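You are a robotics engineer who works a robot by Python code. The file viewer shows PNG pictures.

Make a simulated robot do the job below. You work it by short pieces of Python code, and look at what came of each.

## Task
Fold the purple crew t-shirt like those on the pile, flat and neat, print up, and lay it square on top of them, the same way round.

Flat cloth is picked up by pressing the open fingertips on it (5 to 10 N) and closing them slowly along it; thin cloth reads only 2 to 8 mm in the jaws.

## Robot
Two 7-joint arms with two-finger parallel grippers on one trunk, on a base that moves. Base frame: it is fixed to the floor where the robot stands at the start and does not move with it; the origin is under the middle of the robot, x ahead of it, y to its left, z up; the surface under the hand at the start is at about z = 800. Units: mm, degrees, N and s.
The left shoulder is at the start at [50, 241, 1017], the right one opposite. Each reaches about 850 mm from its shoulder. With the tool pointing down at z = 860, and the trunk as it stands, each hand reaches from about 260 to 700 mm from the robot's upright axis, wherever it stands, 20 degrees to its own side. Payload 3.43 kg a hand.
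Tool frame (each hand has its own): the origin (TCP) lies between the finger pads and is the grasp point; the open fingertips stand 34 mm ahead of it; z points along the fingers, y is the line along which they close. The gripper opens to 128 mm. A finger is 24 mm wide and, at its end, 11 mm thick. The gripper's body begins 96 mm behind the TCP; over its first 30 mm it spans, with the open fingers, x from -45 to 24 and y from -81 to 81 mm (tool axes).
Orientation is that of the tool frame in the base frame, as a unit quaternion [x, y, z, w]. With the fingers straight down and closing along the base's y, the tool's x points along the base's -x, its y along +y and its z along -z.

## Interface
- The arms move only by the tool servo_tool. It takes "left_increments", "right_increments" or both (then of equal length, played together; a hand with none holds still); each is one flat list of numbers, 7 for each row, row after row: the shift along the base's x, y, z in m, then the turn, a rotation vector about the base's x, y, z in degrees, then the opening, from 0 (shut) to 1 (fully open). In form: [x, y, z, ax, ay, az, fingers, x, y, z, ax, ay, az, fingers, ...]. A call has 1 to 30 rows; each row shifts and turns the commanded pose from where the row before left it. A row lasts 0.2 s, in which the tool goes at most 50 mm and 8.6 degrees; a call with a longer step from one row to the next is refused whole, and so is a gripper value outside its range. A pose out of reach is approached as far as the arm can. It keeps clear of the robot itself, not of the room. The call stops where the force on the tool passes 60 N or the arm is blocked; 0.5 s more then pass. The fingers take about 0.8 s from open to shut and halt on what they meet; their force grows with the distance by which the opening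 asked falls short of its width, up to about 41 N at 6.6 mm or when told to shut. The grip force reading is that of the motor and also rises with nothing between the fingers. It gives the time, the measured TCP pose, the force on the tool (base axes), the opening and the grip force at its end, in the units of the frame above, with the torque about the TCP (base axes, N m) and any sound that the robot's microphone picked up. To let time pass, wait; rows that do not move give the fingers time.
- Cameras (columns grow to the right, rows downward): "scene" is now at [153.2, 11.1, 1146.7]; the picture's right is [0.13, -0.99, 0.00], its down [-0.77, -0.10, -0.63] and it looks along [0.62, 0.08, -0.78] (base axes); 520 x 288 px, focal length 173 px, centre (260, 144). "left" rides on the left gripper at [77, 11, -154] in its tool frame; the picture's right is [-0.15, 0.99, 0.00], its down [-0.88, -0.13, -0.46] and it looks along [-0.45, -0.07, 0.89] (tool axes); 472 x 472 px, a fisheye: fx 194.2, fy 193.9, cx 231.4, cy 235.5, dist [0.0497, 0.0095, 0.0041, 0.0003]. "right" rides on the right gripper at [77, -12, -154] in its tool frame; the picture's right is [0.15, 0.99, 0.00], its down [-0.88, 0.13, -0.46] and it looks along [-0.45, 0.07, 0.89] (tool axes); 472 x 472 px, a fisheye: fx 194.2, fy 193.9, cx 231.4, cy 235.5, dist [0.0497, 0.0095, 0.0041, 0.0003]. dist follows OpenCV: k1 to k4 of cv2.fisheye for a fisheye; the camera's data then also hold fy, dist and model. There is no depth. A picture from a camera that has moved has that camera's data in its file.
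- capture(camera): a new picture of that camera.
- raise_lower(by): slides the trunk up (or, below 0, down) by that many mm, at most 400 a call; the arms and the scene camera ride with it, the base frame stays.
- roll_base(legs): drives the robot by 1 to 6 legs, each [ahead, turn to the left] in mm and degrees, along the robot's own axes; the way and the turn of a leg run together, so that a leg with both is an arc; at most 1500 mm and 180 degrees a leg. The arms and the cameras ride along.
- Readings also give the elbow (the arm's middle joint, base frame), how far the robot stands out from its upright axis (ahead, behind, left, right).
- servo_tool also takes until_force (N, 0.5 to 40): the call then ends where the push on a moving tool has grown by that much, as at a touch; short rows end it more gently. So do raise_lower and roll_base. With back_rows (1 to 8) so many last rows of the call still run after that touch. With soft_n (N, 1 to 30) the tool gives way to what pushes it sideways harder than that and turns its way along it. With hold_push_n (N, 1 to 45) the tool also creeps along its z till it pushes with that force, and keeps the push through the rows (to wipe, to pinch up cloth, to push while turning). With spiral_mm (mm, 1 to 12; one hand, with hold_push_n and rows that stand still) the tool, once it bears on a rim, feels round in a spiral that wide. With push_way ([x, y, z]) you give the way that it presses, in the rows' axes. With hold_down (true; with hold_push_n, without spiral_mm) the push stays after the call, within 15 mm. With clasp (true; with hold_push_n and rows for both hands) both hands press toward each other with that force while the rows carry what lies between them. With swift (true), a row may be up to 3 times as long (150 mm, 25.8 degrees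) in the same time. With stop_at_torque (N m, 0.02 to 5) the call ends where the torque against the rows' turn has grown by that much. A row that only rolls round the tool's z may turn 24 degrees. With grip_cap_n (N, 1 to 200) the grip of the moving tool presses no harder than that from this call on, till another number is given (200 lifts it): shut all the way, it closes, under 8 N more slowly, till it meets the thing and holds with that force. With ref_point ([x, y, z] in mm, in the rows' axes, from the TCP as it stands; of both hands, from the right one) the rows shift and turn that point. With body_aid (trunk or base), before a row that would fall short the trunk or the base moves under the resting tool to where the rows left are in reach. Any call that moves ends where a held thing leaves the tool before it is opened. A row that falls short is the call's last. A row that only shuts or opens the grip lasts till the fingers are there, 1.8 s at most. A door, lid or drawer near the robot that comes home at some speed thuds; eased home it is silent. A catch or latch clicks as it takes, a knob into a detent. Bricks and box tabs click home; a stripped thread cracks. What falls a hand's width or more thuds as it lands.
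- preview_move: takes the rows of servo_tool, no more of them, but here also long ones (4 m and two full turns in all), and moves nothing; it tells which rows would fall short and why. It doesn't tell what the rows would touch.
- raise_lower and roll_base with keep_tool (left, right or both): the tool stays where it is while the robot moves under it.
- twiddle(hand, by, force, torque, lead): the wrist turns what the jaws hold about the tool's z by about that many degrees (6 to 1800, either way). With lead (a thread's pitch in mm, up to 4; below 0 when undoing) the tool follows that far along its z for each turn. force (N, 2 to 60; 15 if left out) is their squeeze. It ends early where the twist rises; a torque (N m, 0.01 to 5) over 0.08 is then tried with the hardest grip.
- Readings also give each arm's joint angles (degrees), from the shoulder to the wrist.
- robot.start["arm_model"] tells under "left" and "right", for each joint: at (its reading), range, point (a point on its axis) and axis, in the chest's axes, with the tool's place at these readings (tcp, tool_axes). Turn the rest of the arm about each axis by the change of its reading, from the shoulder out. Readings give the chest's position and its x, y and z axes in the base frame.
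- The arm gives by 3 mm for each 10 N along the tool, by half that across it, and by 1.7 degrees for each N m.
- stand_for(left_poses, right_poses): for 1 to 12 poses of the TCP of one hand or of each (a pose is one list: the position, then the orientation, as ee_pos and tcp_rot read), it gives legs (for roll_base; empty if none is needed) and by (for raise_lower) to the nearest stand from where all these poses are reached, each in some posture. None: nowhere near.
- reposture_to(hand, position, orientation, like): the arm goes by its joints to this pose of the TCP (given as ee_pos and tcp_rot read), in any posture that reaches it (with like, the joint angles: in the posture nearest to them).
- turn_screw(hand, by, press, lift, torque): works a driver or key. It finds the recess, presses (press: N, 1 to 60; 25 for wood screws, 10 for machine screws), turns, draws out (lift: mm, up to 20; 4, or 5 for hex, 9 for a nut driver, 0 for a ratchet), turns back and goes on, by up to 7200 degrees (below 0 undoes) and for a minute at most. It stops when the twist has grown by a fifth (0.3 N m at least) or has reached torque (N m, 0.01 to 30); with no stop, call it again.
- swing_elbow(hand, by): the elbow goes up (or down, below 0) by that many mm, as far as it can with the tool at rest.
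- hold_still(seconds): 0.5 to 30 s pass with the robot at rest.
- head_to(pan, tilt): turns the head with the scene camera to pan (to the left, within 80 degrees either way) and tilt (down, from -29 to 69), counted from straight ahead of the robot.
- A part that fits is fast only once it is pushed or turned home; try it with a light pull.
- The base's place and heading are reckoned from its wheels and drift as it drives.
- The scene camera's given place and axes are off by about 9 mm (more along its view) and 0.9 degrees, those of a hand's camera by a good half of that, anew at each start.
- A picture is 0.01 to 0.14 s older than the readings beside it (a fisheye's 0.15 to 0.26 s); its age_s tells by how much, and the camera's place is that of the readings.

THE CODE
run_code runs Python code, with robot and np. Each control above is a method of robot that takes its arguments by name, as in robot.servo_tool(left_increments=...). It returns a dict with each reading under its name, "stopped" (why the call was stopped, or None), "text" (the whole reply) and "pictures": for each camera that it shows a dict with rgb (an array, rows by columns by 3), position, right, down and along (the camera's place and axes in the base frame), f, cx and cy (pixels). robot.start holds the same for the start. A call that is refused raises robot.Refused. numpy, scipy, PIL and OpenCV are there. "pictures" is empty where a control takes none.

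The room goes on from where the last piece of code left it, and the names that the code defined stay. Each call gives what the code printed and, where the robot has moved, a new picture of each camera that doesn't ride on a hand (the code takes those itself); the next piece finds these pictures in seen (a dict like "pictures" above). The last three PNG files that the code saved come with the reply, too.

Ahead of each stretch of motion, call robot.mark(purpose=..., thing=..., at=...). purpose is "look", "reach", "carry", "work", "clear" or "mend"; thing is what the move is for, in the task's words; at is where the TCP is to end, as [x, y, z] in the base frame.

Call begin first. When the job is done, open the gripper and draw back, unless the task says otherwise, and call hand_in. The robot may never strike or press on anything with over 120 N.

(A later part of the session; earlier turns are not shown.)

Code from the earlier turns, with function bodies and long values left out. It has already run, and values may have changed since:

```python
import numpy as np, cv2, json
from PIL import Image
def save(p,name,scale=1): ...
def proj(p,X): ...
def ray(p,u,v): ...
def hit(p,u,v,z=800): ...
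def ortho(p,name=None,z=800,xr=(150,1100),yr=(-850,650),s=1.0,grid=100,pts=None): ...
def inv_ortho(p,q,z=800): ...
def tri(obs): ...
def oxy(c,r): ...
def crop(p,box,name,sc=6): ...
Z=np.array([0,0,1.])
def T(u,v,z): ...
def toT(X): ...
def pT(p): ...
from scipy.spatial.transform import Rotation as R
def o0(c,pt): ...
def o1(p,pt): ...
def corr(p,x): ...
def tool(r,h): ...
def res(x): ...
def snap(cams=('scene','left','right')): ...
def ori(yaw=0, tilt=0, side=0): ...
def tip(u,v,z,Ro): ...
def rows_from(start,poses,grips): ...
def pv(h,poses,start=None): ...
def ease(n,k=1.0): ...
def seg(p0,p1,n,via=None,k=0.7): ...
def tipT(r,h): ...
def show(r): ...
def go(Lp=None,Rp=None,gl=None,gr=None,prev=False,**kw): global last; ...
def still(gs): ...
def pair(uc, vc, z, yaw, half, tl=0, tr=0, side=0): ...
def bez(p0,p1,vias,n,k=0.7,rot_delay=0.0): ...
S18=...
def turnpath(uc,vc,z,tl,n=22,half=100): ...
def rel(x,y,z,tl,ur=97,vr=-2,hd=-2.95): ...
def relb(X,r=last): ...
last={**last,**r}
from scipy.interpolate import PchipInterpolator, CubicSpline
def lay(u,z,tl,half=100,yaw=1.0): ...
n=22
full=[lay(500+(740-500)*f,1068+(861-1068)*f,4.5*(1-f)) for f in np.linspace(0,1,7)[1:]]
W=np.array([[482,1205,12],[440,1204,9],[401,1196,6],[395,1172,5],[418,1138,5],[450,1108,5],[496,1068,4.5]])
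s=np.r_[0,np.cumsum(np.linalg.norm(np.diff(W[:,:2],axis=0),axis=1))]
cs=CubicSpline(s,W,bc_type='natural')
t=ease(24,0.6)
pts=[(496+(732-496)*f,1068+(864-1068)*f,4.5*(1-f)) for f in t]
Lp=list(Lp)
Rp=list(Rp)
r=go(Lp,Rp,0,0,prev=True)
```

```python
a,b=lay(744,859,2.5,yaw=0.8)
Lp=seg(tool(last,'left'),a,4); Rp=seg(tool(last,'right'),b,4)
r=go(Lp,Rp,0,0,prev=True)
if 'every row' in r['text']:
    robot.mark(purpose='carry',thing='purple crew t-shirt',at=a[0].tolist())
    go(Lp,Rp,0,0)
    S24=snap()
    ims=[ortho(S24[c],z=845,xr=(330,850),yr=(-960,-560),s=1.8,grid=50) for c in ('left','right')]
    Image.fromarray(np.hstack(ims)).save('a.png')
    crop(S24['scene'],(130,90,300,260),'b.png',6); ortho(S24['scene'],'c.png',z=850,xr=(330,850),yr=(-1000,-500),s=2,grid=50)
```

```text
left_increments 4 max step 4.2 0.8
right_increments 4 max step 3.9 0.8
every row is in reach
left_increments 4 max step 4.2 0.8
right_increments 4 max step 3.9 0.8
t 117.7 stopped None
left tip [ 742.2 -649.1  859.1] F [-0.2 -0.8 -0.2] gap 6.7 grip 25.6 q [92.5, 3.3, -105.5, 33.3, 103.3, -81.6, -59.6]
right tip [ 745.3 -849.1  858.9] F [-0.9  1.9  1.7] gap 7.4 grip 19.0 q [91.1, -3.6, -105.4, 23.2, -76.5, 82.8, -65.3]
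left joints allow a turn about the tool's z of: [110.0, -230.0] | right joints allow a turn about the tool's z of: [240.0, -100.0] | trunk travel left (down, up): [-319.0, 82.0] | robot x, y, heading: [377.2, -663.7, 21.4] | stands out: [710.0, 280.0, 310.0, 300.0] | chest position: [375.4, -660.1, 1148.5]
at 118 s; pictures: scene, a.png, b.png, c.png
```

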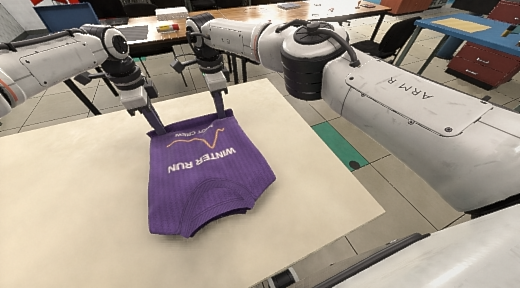

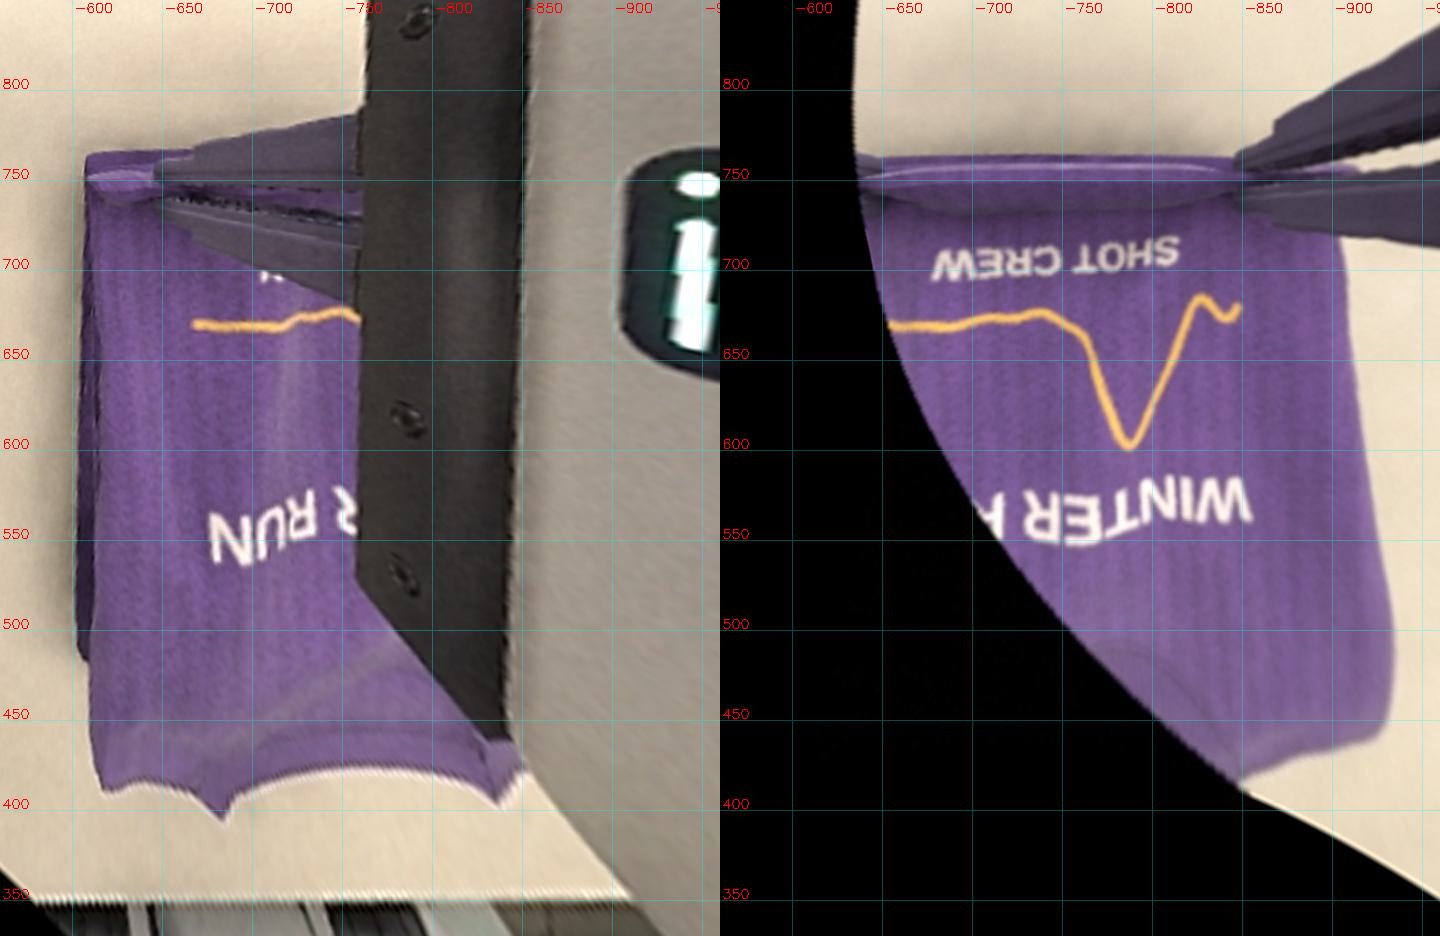

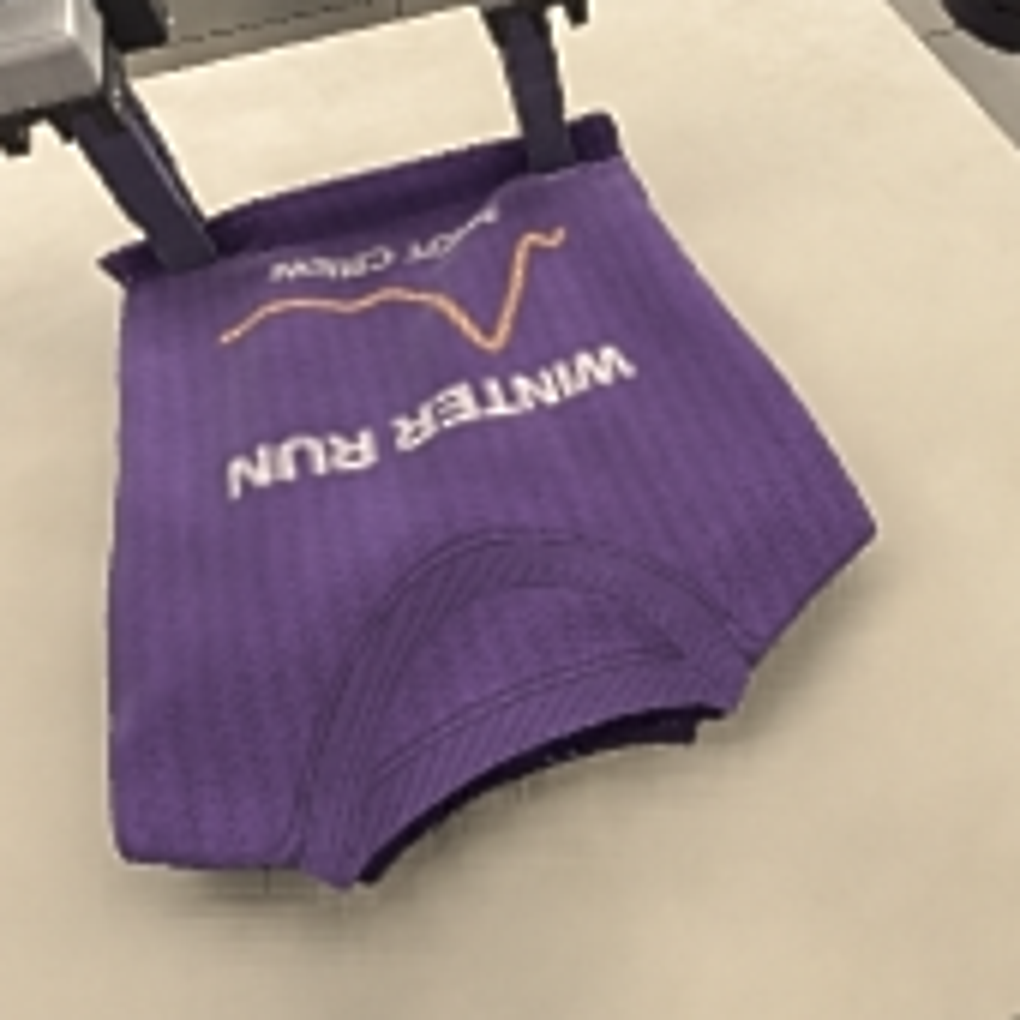

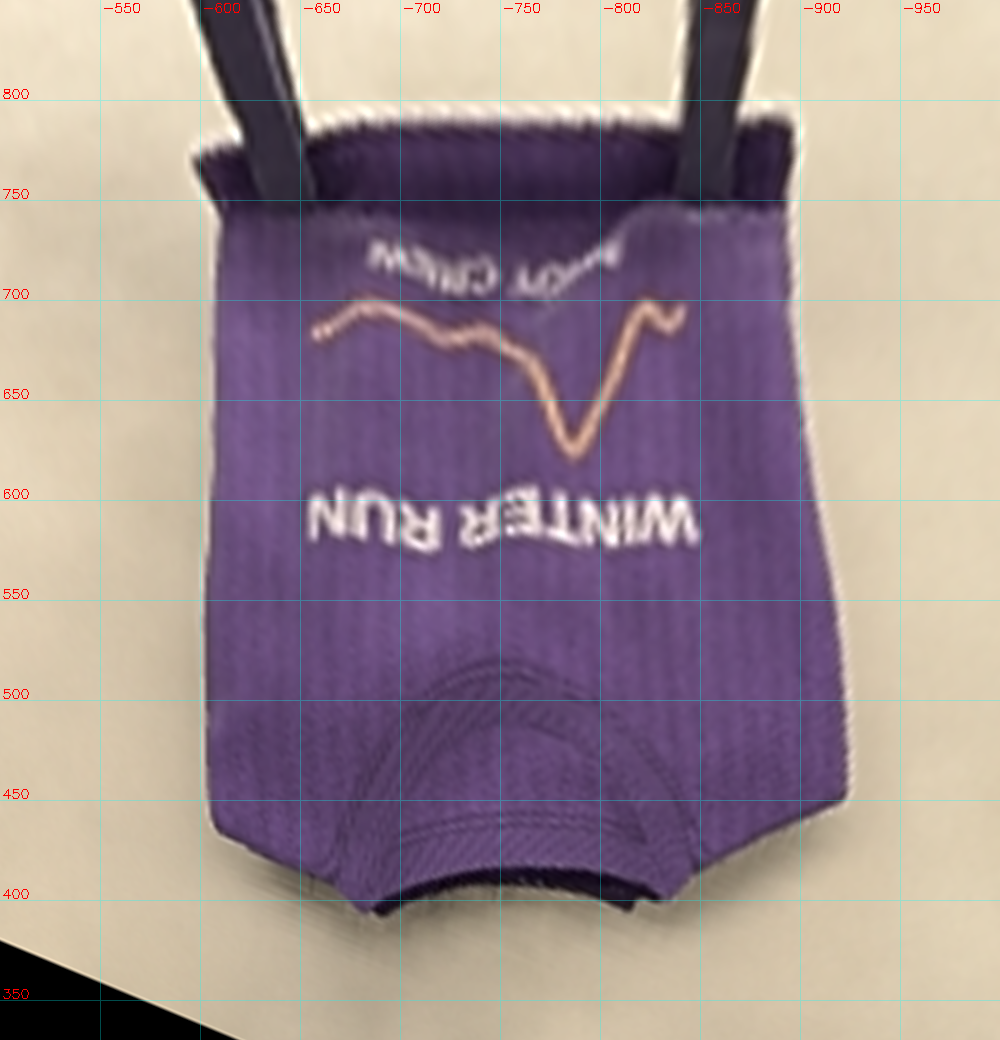

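```python
a,b=lay(747,866,3.5,yaw=0.8)
robot.mark(purpose='clear',thing='purple crew t-shirt',at=a[0].tolist())
gs=[16/128,26/128,36/128,48/128,48/128]
go(seg(tool(last,'left'),a,5),seg(tool(last,'right'),b,5),gs,gs)
S25=snap()
save(S25['left'],'a.png',2); save(S25['right'],'b.png',2)
crop(S25['scene'],(130,90,300,260),'c.png',6)
```

```text
left_increments 5 max step 2.0 0.4
right_increments 5 max step 2.1 0.3
t 119.2 stopped None
left tip [ 746.2 -649.   865.4] F [ 1.9 -1.6 -3.4] gap 48.3 grip 0.1 q [93.2, 3.3, -105.5, 33.9, 102.6, -81.5, -59.0]
right tip [ 748.3 -849.   866.2] F [ 0.9  0.7 -0.6] gap 48.0 grip 0.1 q [91.9, -3.1, -105.1, 24.1, -76.5, 82.7, -64.8]
left joints allow a turn about the tool's z of: [110.0, -230.0] | right joints allow a turn about the tool's z of: [240.0, -100.0] | trunk travel left (down, up): [-319.0, 82.0] | robot x, y, heading: [377.2, -663.7, 21.4] | stands out: [710.0, 280.0, 310.0, 290.0] | chest position: [375.6, -659.8, 1148.5]
at 119 s; pictures: scene, a.png, b.png, c.png
```

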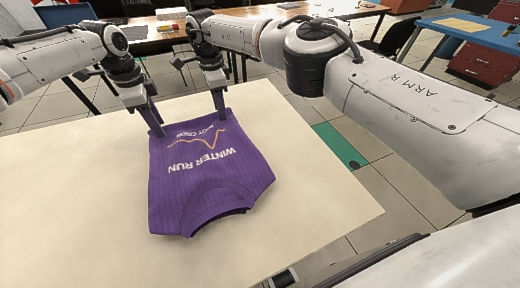

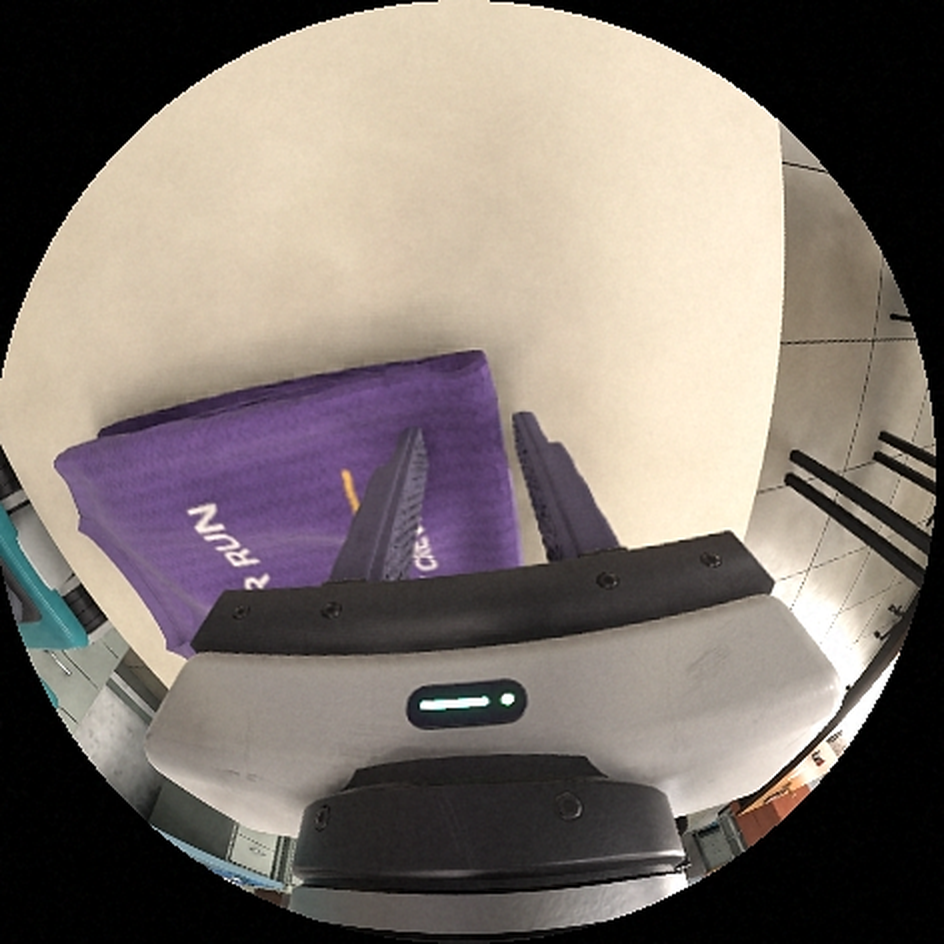

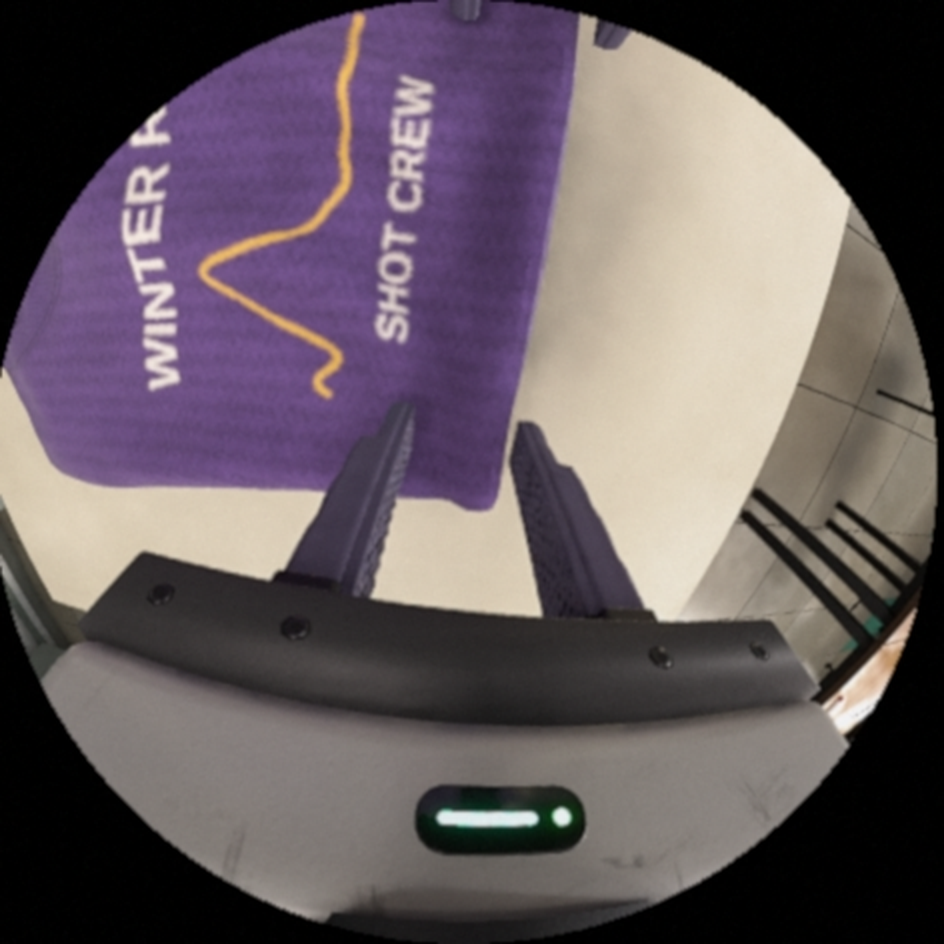

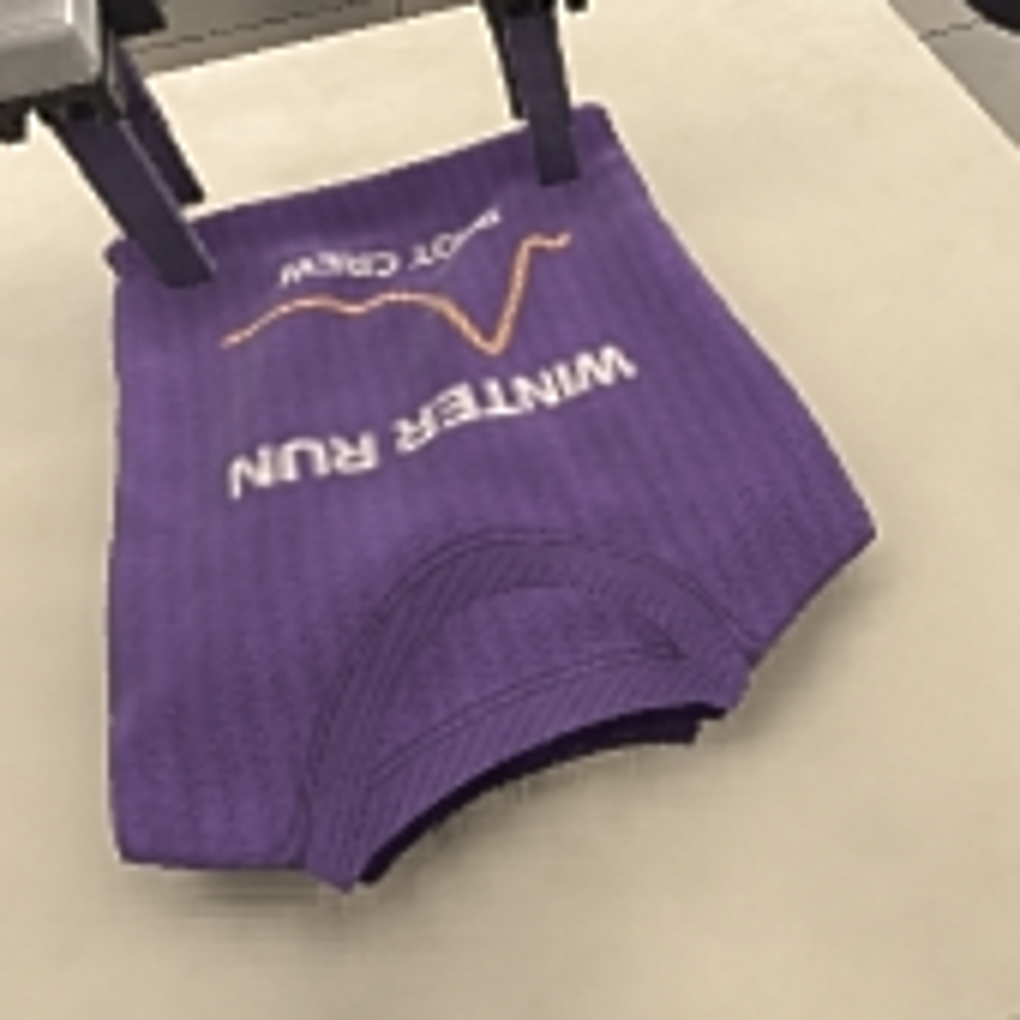

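```python
a=tip(540,-560,1030,ori(0,5)); b=tip(540,-1060,985,ori(0,5))
n=14
Lp=bez(tool(last,'left'),a,[T(745,-649,1020)],n,k=0.8); Rp=bez(tool(last,'right'),b,[T(748,-849,1020)],n,k=0.8)
g=[48/128]*4+list(np.linspace(55/128,1,10))
r=go(Lp,Rp,g,g,prev=True)
if 'every row' in r['text']:
    robot.mark(purpose='clear',thing='purple crew t-shirt',at=a[0].tolist())
    go(Lp,Rp,g,g)
    S26=snap()
    save(S26['left'],'a.png',2); save(S26['right'],'b.png',2)
    ims=[ortho(S26[c],z=850,xr=(330,850),yr=(-960,-560),s=1.3,grid=50) for c in ('scene','left','right')]
    Image.fromarray(np.hstack(ims)).save('c.png')
```

```text
left_increments 14 max step 32.5 0.2
right_increments 14 max step 40.5 0.2
every row is in reach
left_increments 14 max step 32.5 0.2
right_increments 14 max step 40.5 0.2
t 122.4 stopped None
left tip [ 539.7 -559.6 1030.3] F [ 2.  -3.  -0.3] gap 128.0 grip 0.1 q [123.1, 45.2, -103.3, 106.8, 110.4, -91.0, -29.5]
right tip [  539.1 -1060.2   985.2] F [ 0.9  1.9 -0.5] gap 128.0 grip 0.1 q [119.3, 61.4, -106.5, 108.7, -77.8, 90.7, -45.2]
left joints allow a turn about the tool's z of: [140.0, -220.0] | right joints allow a turn about the tool's z of: [220.0, -120.0] | trunk travel left (down, up): [-319.0, 82.0] | robot x, y, heading: [377.2, -663.7, 21.4] | stands out: [520.0, 280.0, 510.0, 570.0] | chest position: [375.4, -660.0, 1148.4]
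at 122 s; pictures: scene, a.png, b.png, c.png
```

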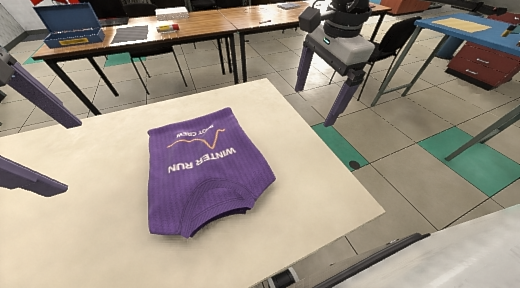

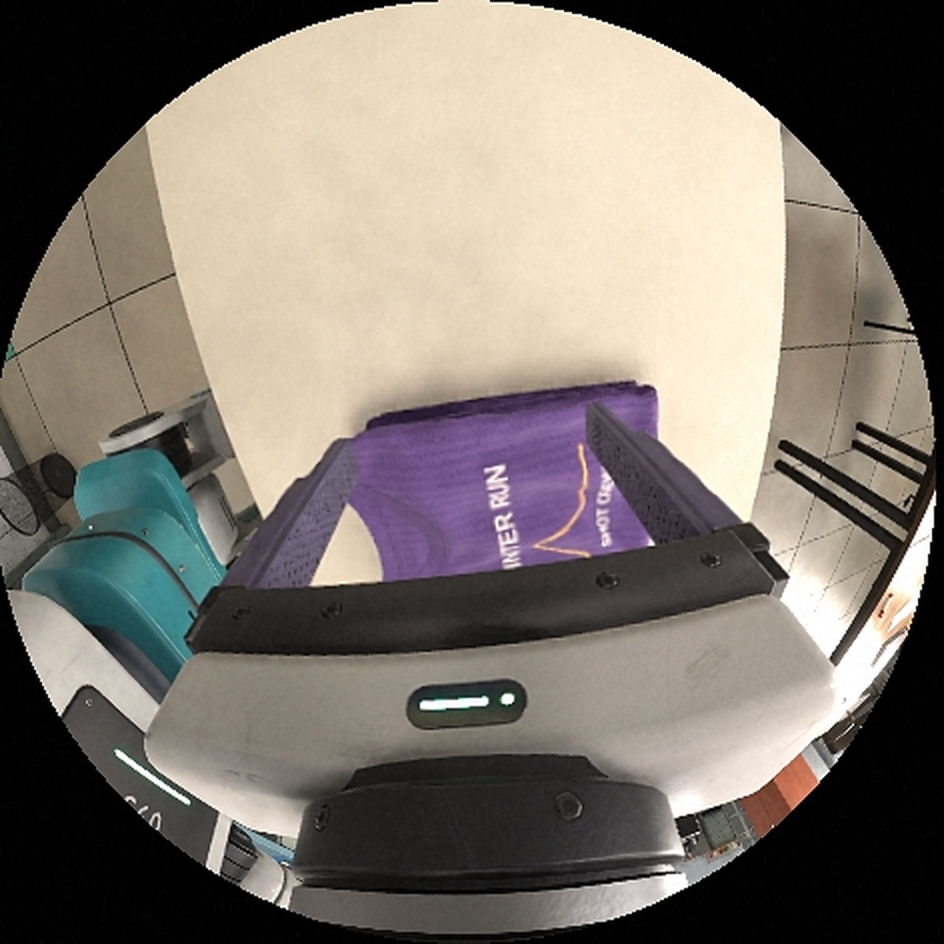

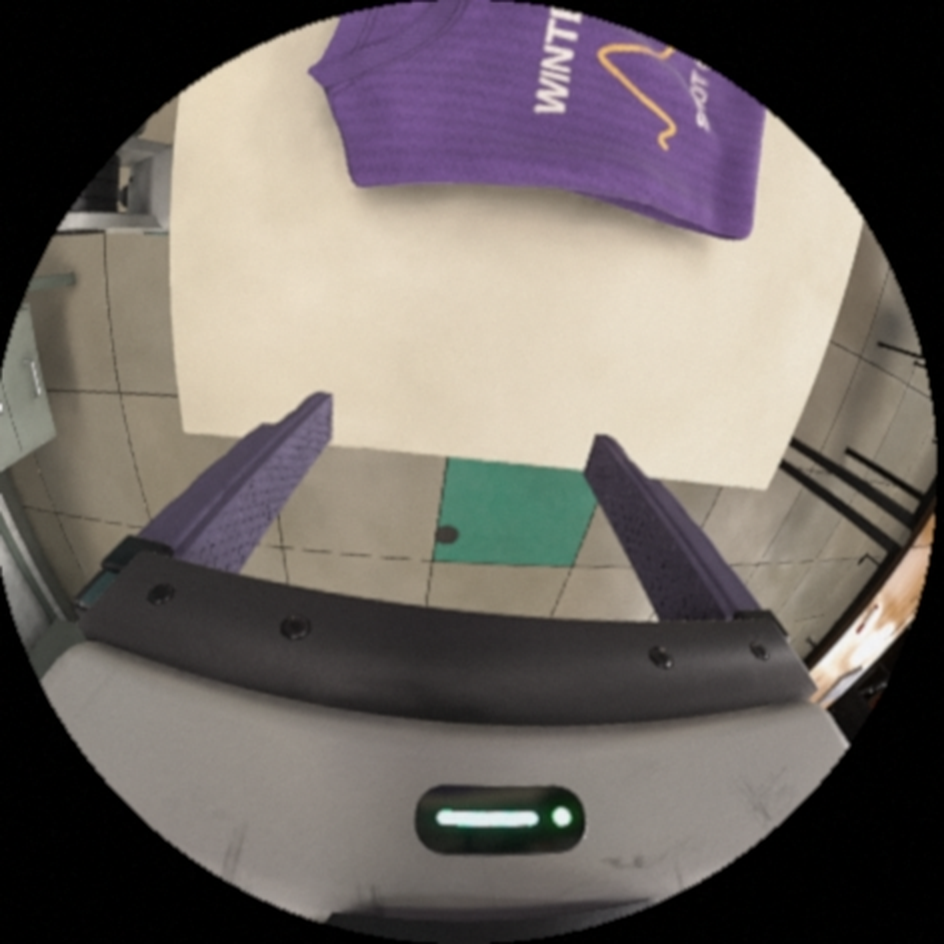

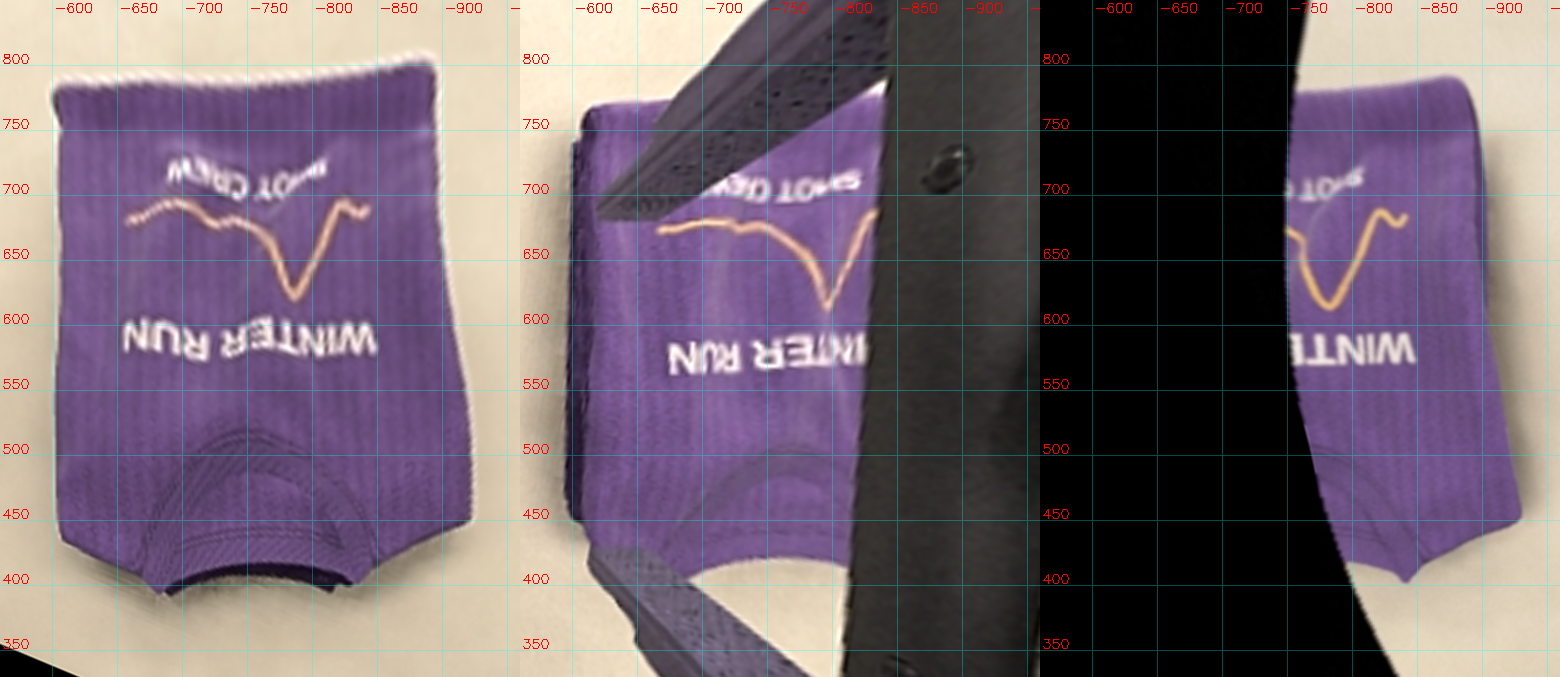

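```python
def oo(c,px,S=S26,z=850,s=1.3,off={'scene':0,'left':520,'right':1040}):
    return (S[c],proj(S[c],[850-px[1]/s,-560-(px[0]-off[c])/s,z]))
pts={'shoulderR':dict(scene=(472,521),right=(1521,517)),'collarR':dict(scene=(353,587),right=(1406,582)),
'farR':dict(scene=(433,62),right=(1462,79)),'farL':dict(scene=(54,88),left=(592,105)),
'peak':dict(scene=(295,297),left=(828,308),right=(1329,307)),'lineL':dict(scene=(127,222),left=(658,231)),'lineR':dict(scene=(369,209),right=(1406,216)),
'W':dict(scene=(375,355),right=(1415,364)),'N':dict(scene=(123,351),left=(669,371)),'shoulderL':dict(scene=(61,540),left=(589,566))}
for k,d in pts.items():
    X,e=tri([oo(c,px) for c,px in d.items()]); print(k,X.round(),e)
crop(S26['right'],(140,0,400,140),'a.png',5)
crop(S26['left'],(160,175,345,300),'b.png',7)
crop(S26['scene'],(130,90,300,260),'c.png',6)
```

```text
shoulderR [ 452. -927.  842.] [np.float64(1.8), np.float64(1.8)]
collarR [ 400. -835.  840.] [np.float64(2.6), np.float64(2.6)]
farR [ 776. -889.  868.] [np.float64(2.0), np.float64(2.0)]
farL [ 759. -610.  868.] [np.float64(0.7), np.float64(0.7)]
peak [ 611. -788.  860.] [np.float64(1.3), np.float64(0.3), np.float64(1.1)]
lineL [ 668. -661.  860.] [np.float64(0.0), np.float64(0.0)]
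lineR [ 682. -844.  856.] [np.float64(1.1), np.float64(1.1)]
W [ 571. -849.  855.] [np.float64(2.2), np.float64(2.2)]
N [ 562. -662.  873.] [np.float64(0.4), np.float64(0.4)]
shoulderL [ 424. -611.  867.] [np.float64(5.2), np.float64(5.2)]
at 122 s; pictures: a.png, b.png, c.png
```

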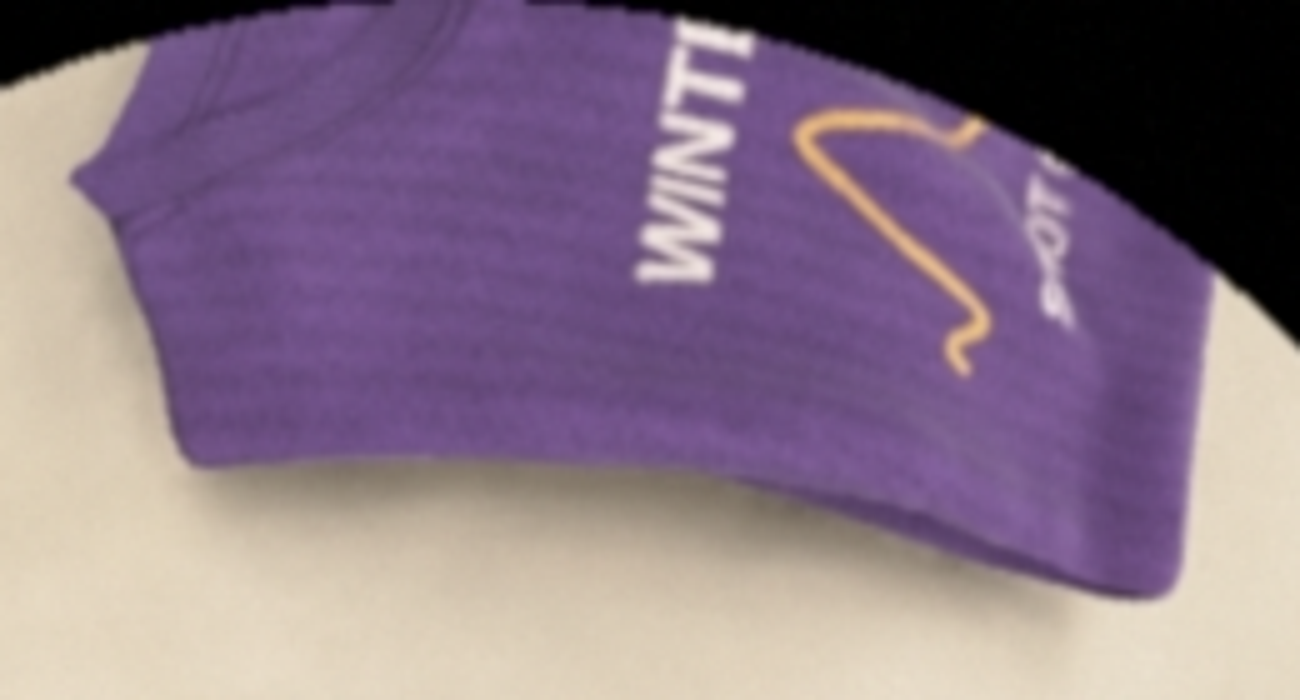

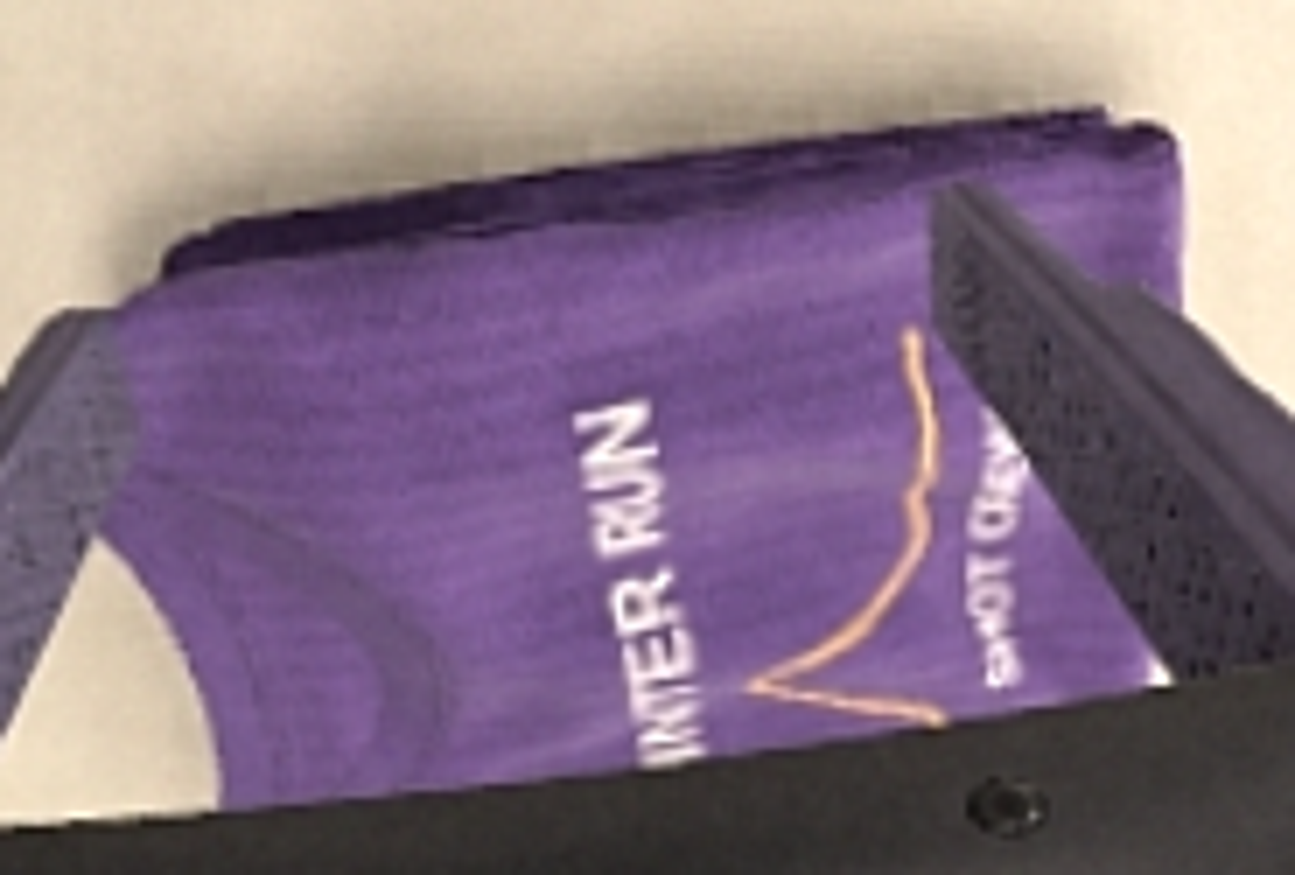

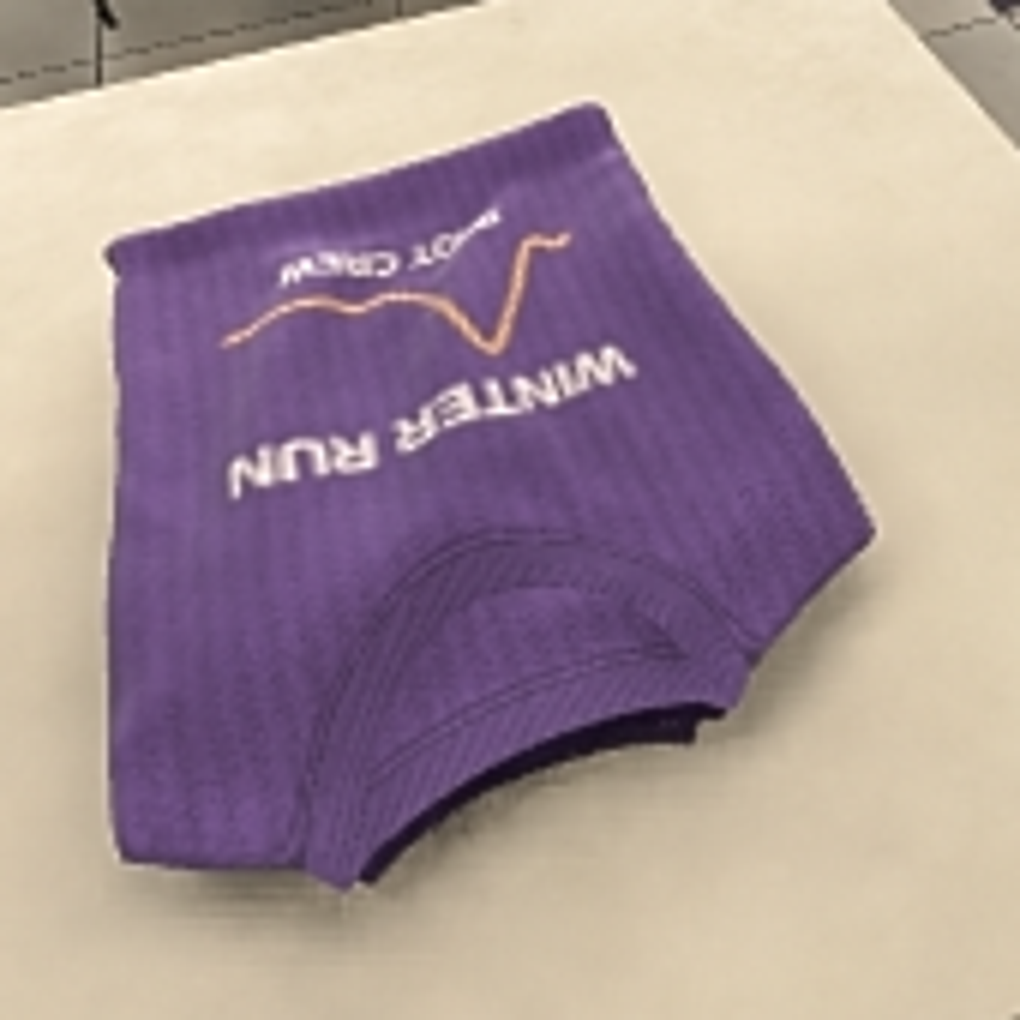

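```python
Ro=ori(1,0,15)
p0=tip(503,-957,826,Ro); p1=tip(503,-909,828,Ro)
Rp=bez(tool(last,'right'),p0,[T(510,-1020,870)],10,k=0.7)+seg(p0,p1,10,k=0.5)
g=list(np.linspace(120/128,56/128,7))+[56/128]*13
r=go(None,Rp,None,g,prev=True)
if 'every row' in r['text']:
    robot.mark(purpose='work',thing='purple crew t-shirt',at=p1[0].tolist())
    go(None,Rp,None,g)
    S27=snap()
    save(S27['right'],'a.png',2)
    crop(S27['scene'],(130,90,320,260),'b.png',6)
    ims=[ortho(S27[c],z=850,xr=(330,850),yr=(-960,-560),s=1.3,grid=50) for c in ('scene','left','right')]
    Image.fromarray(np.hstack(ims)).save('c.png')
```

```text
right_increments 20 max step 30.2 2.2
every row is in reach
right_increments 20 max step 30.2 2.2
t 126.8 stopped None
left tip [ 540.2 -559.8 1030.2] F [ 1.3 -1.4 -0.5] gap 128.0 grip 0.2 q [123.0, 45.0, -103.4, 106.6, 110.5, -91.0, -29.6]
right tip [ 503.6 -908.6  827.9] F [ 0.9 -0.6 -1.2] gap 55.7 grip 0.0 q [98.3, 50.4, -111.6, 114.7, -83.9, 61.2, -31.0]
right joints allow a turn about the tool's z of: [210.0, -140.0] | trunk travel left (down, up): [-319.0, 82.0] | robot x, y, heading: [377.2, -663.7, 21.4] | stands out: [520.0, 280.0, 510.0, 540.0] | chest position: [375.6, -659.9, 1149.0]
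at 127 s; pictures: scene, a.png, b.png, c.png
```

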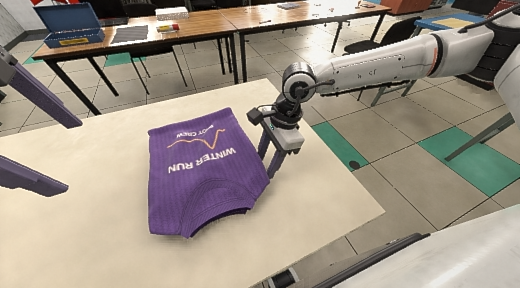

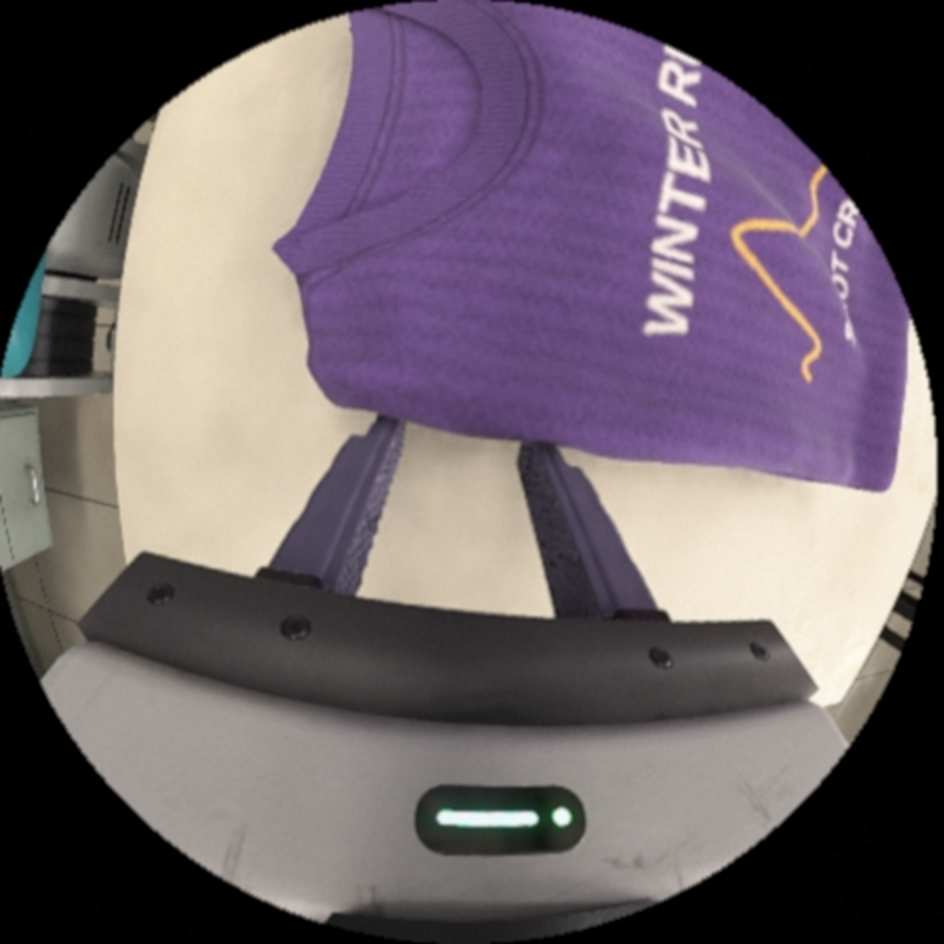

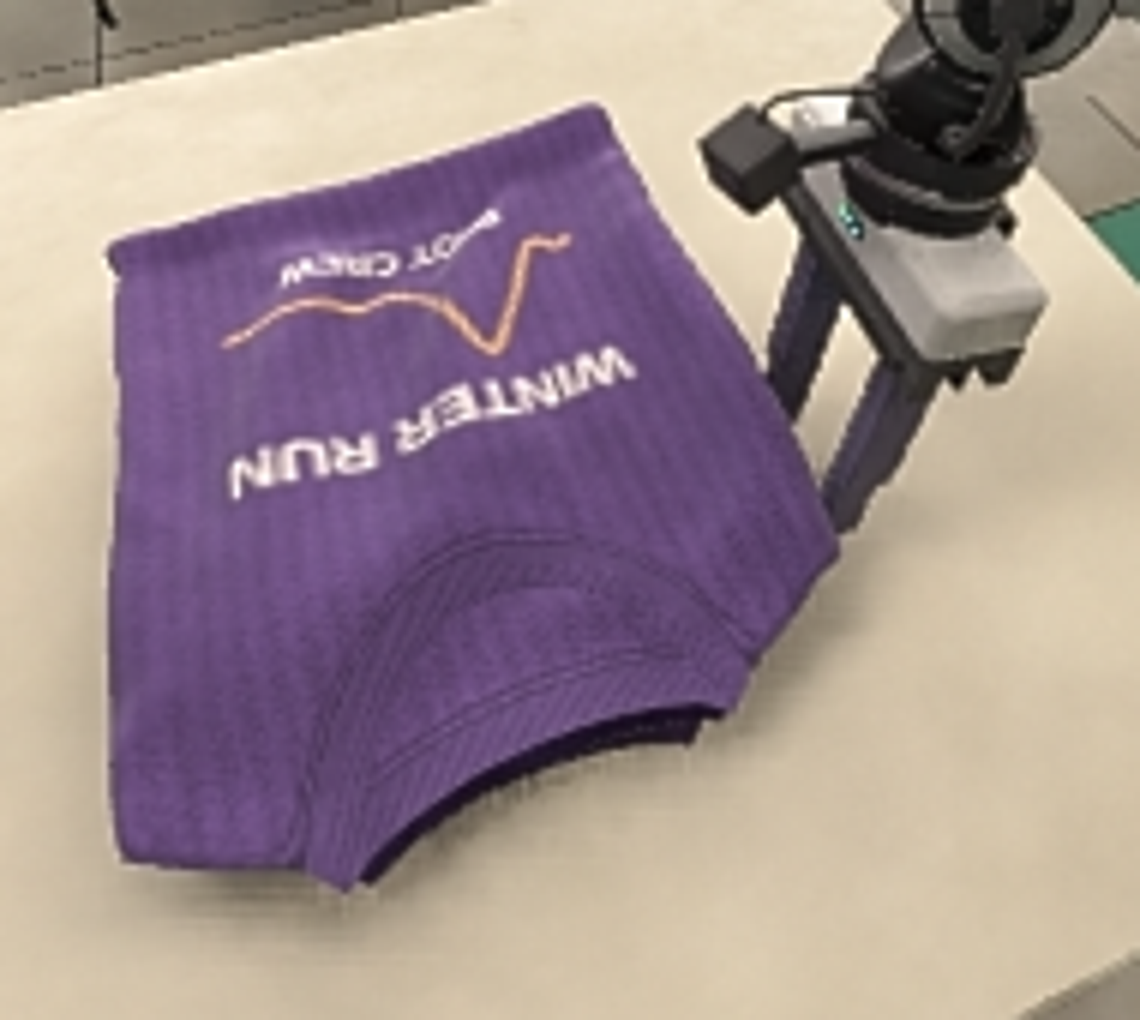

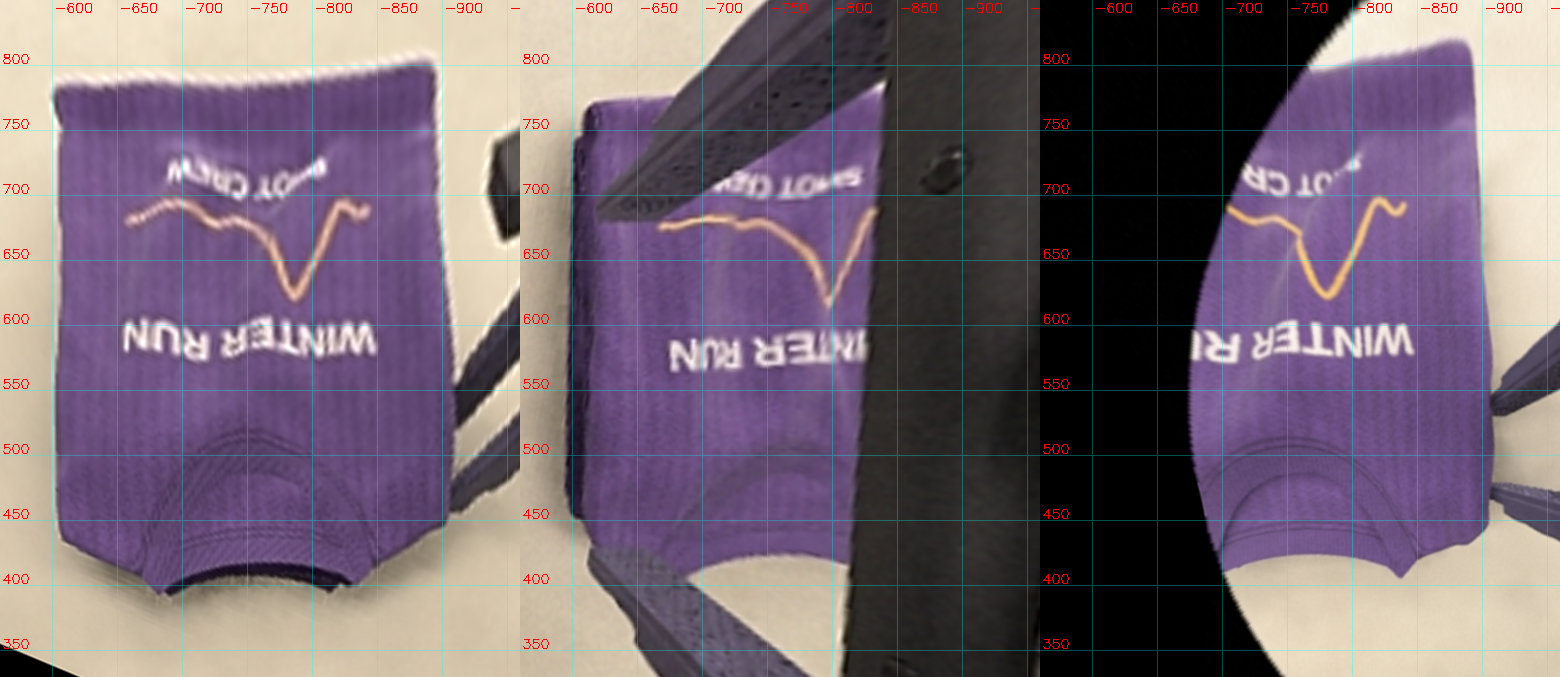

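```python
p2=tip(503,-906.5,827,ori(1,0,2)); p3=tip(520,-1050,985,ori(0,5))
Rp=seg(tool(last,'right'),p2,5,k=0.7)+[p2]+bez(p2,p3,[T(503,-990,865)],11,k=0.9)
g=[56/128]*10+list(np.linspace(66/128,1,7))
r=go(None,Rp,None,g,prev=True)
if 'every row' in r['text']:
    robot.mark(purpose='work',thing='purple crew t-shirt',at=p2[0].tolist())
    go(None,Rp[:6],None,g[:6])
    S28a=snap(('right',))
    robot.mark(purpose='clear',thing='purple crew t-shirt',at=p3[0].tolist())
    go(None,Rp[6:],None,g[6:])
    S28=snap()
    Image.fromarray(np.hstack([cv2.resize(S28a['right']['rgb'],None,fx=1.6,fy=1.6),cv2.resize(S28['right']['rgb'],None,fx=1.6,fy=1.6)])).save('a.png')
    crop(S28['scene'],(130,90,320,260),'b.png',6)
    ims=[ortho(S28[c],z=850,xr=(330,850),yr=(-960,-560),s=1.3,grid=50) for c in ('scene','left','right')]
    Image.fromarray(np.hstack(ims)).save('c.png')
```

```text
right_increments 17 max step 31.8 3.5
every row is in reach
right_increments 6 max step 2.6 3.5
t 128.1 stopped None
left tip [ 540.2 -559.8 1030.1] F [ 0.8 -1.2 -1.7] gap 128.0 grip 0.1 q [123.1, 44.9, -103.3, 106.5, 110.6, -91.2, -29.6]
right tip [ 503.  -906.4  827.2] F [ 1.2 -1.1  0.7] gap 55.7 grip 0.4 q [102.5, 38.9, -114.7, 113.1, -86.5, 69.1, -20.4]
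right joints allow a turn about the tool's z of: [190.0, -150.0] | trunk travel left (down, up): [-319.0, 82.0] | robot x, y, heading: [377.2, -663.7, 21.4] | stands out: [520.0, 280.0, 510.0, 490.0] | chest position: [375.6, -659.7, 1147.9]
right_increments 11 max step 31.8 0.7
t 130.9 stopped None
left tip [ 540.1 -559.7 1030.2] F [ 0.4  0.1 -2.1] gap 128.0 grip 0.1 q [123.0, 45.0, -103.4, 106.6, 110.5, -91.0, -29.6]
right tip [  520.1 -1050.3   984.5] F [ 2.2  1.4 -1.3] gap 127.7 grip 0.1 q [121.8, 62.5, -108.3, 113.2, -76.6, 90.1, -42.1]
right joints allow a turn about the tool's z of: [220.0, -130.0] | trunk travel left (down, up): [-319.0, 82.0] | robot x, y, heading: [377.2, -663.7, 21.4] | stands out: [520.0, 280.0, 510.0, 580.0] | chest position: [375.5, -659.8, 1148.9]
at 131 s; pictures: scene, a.png, b.png, c.png
```

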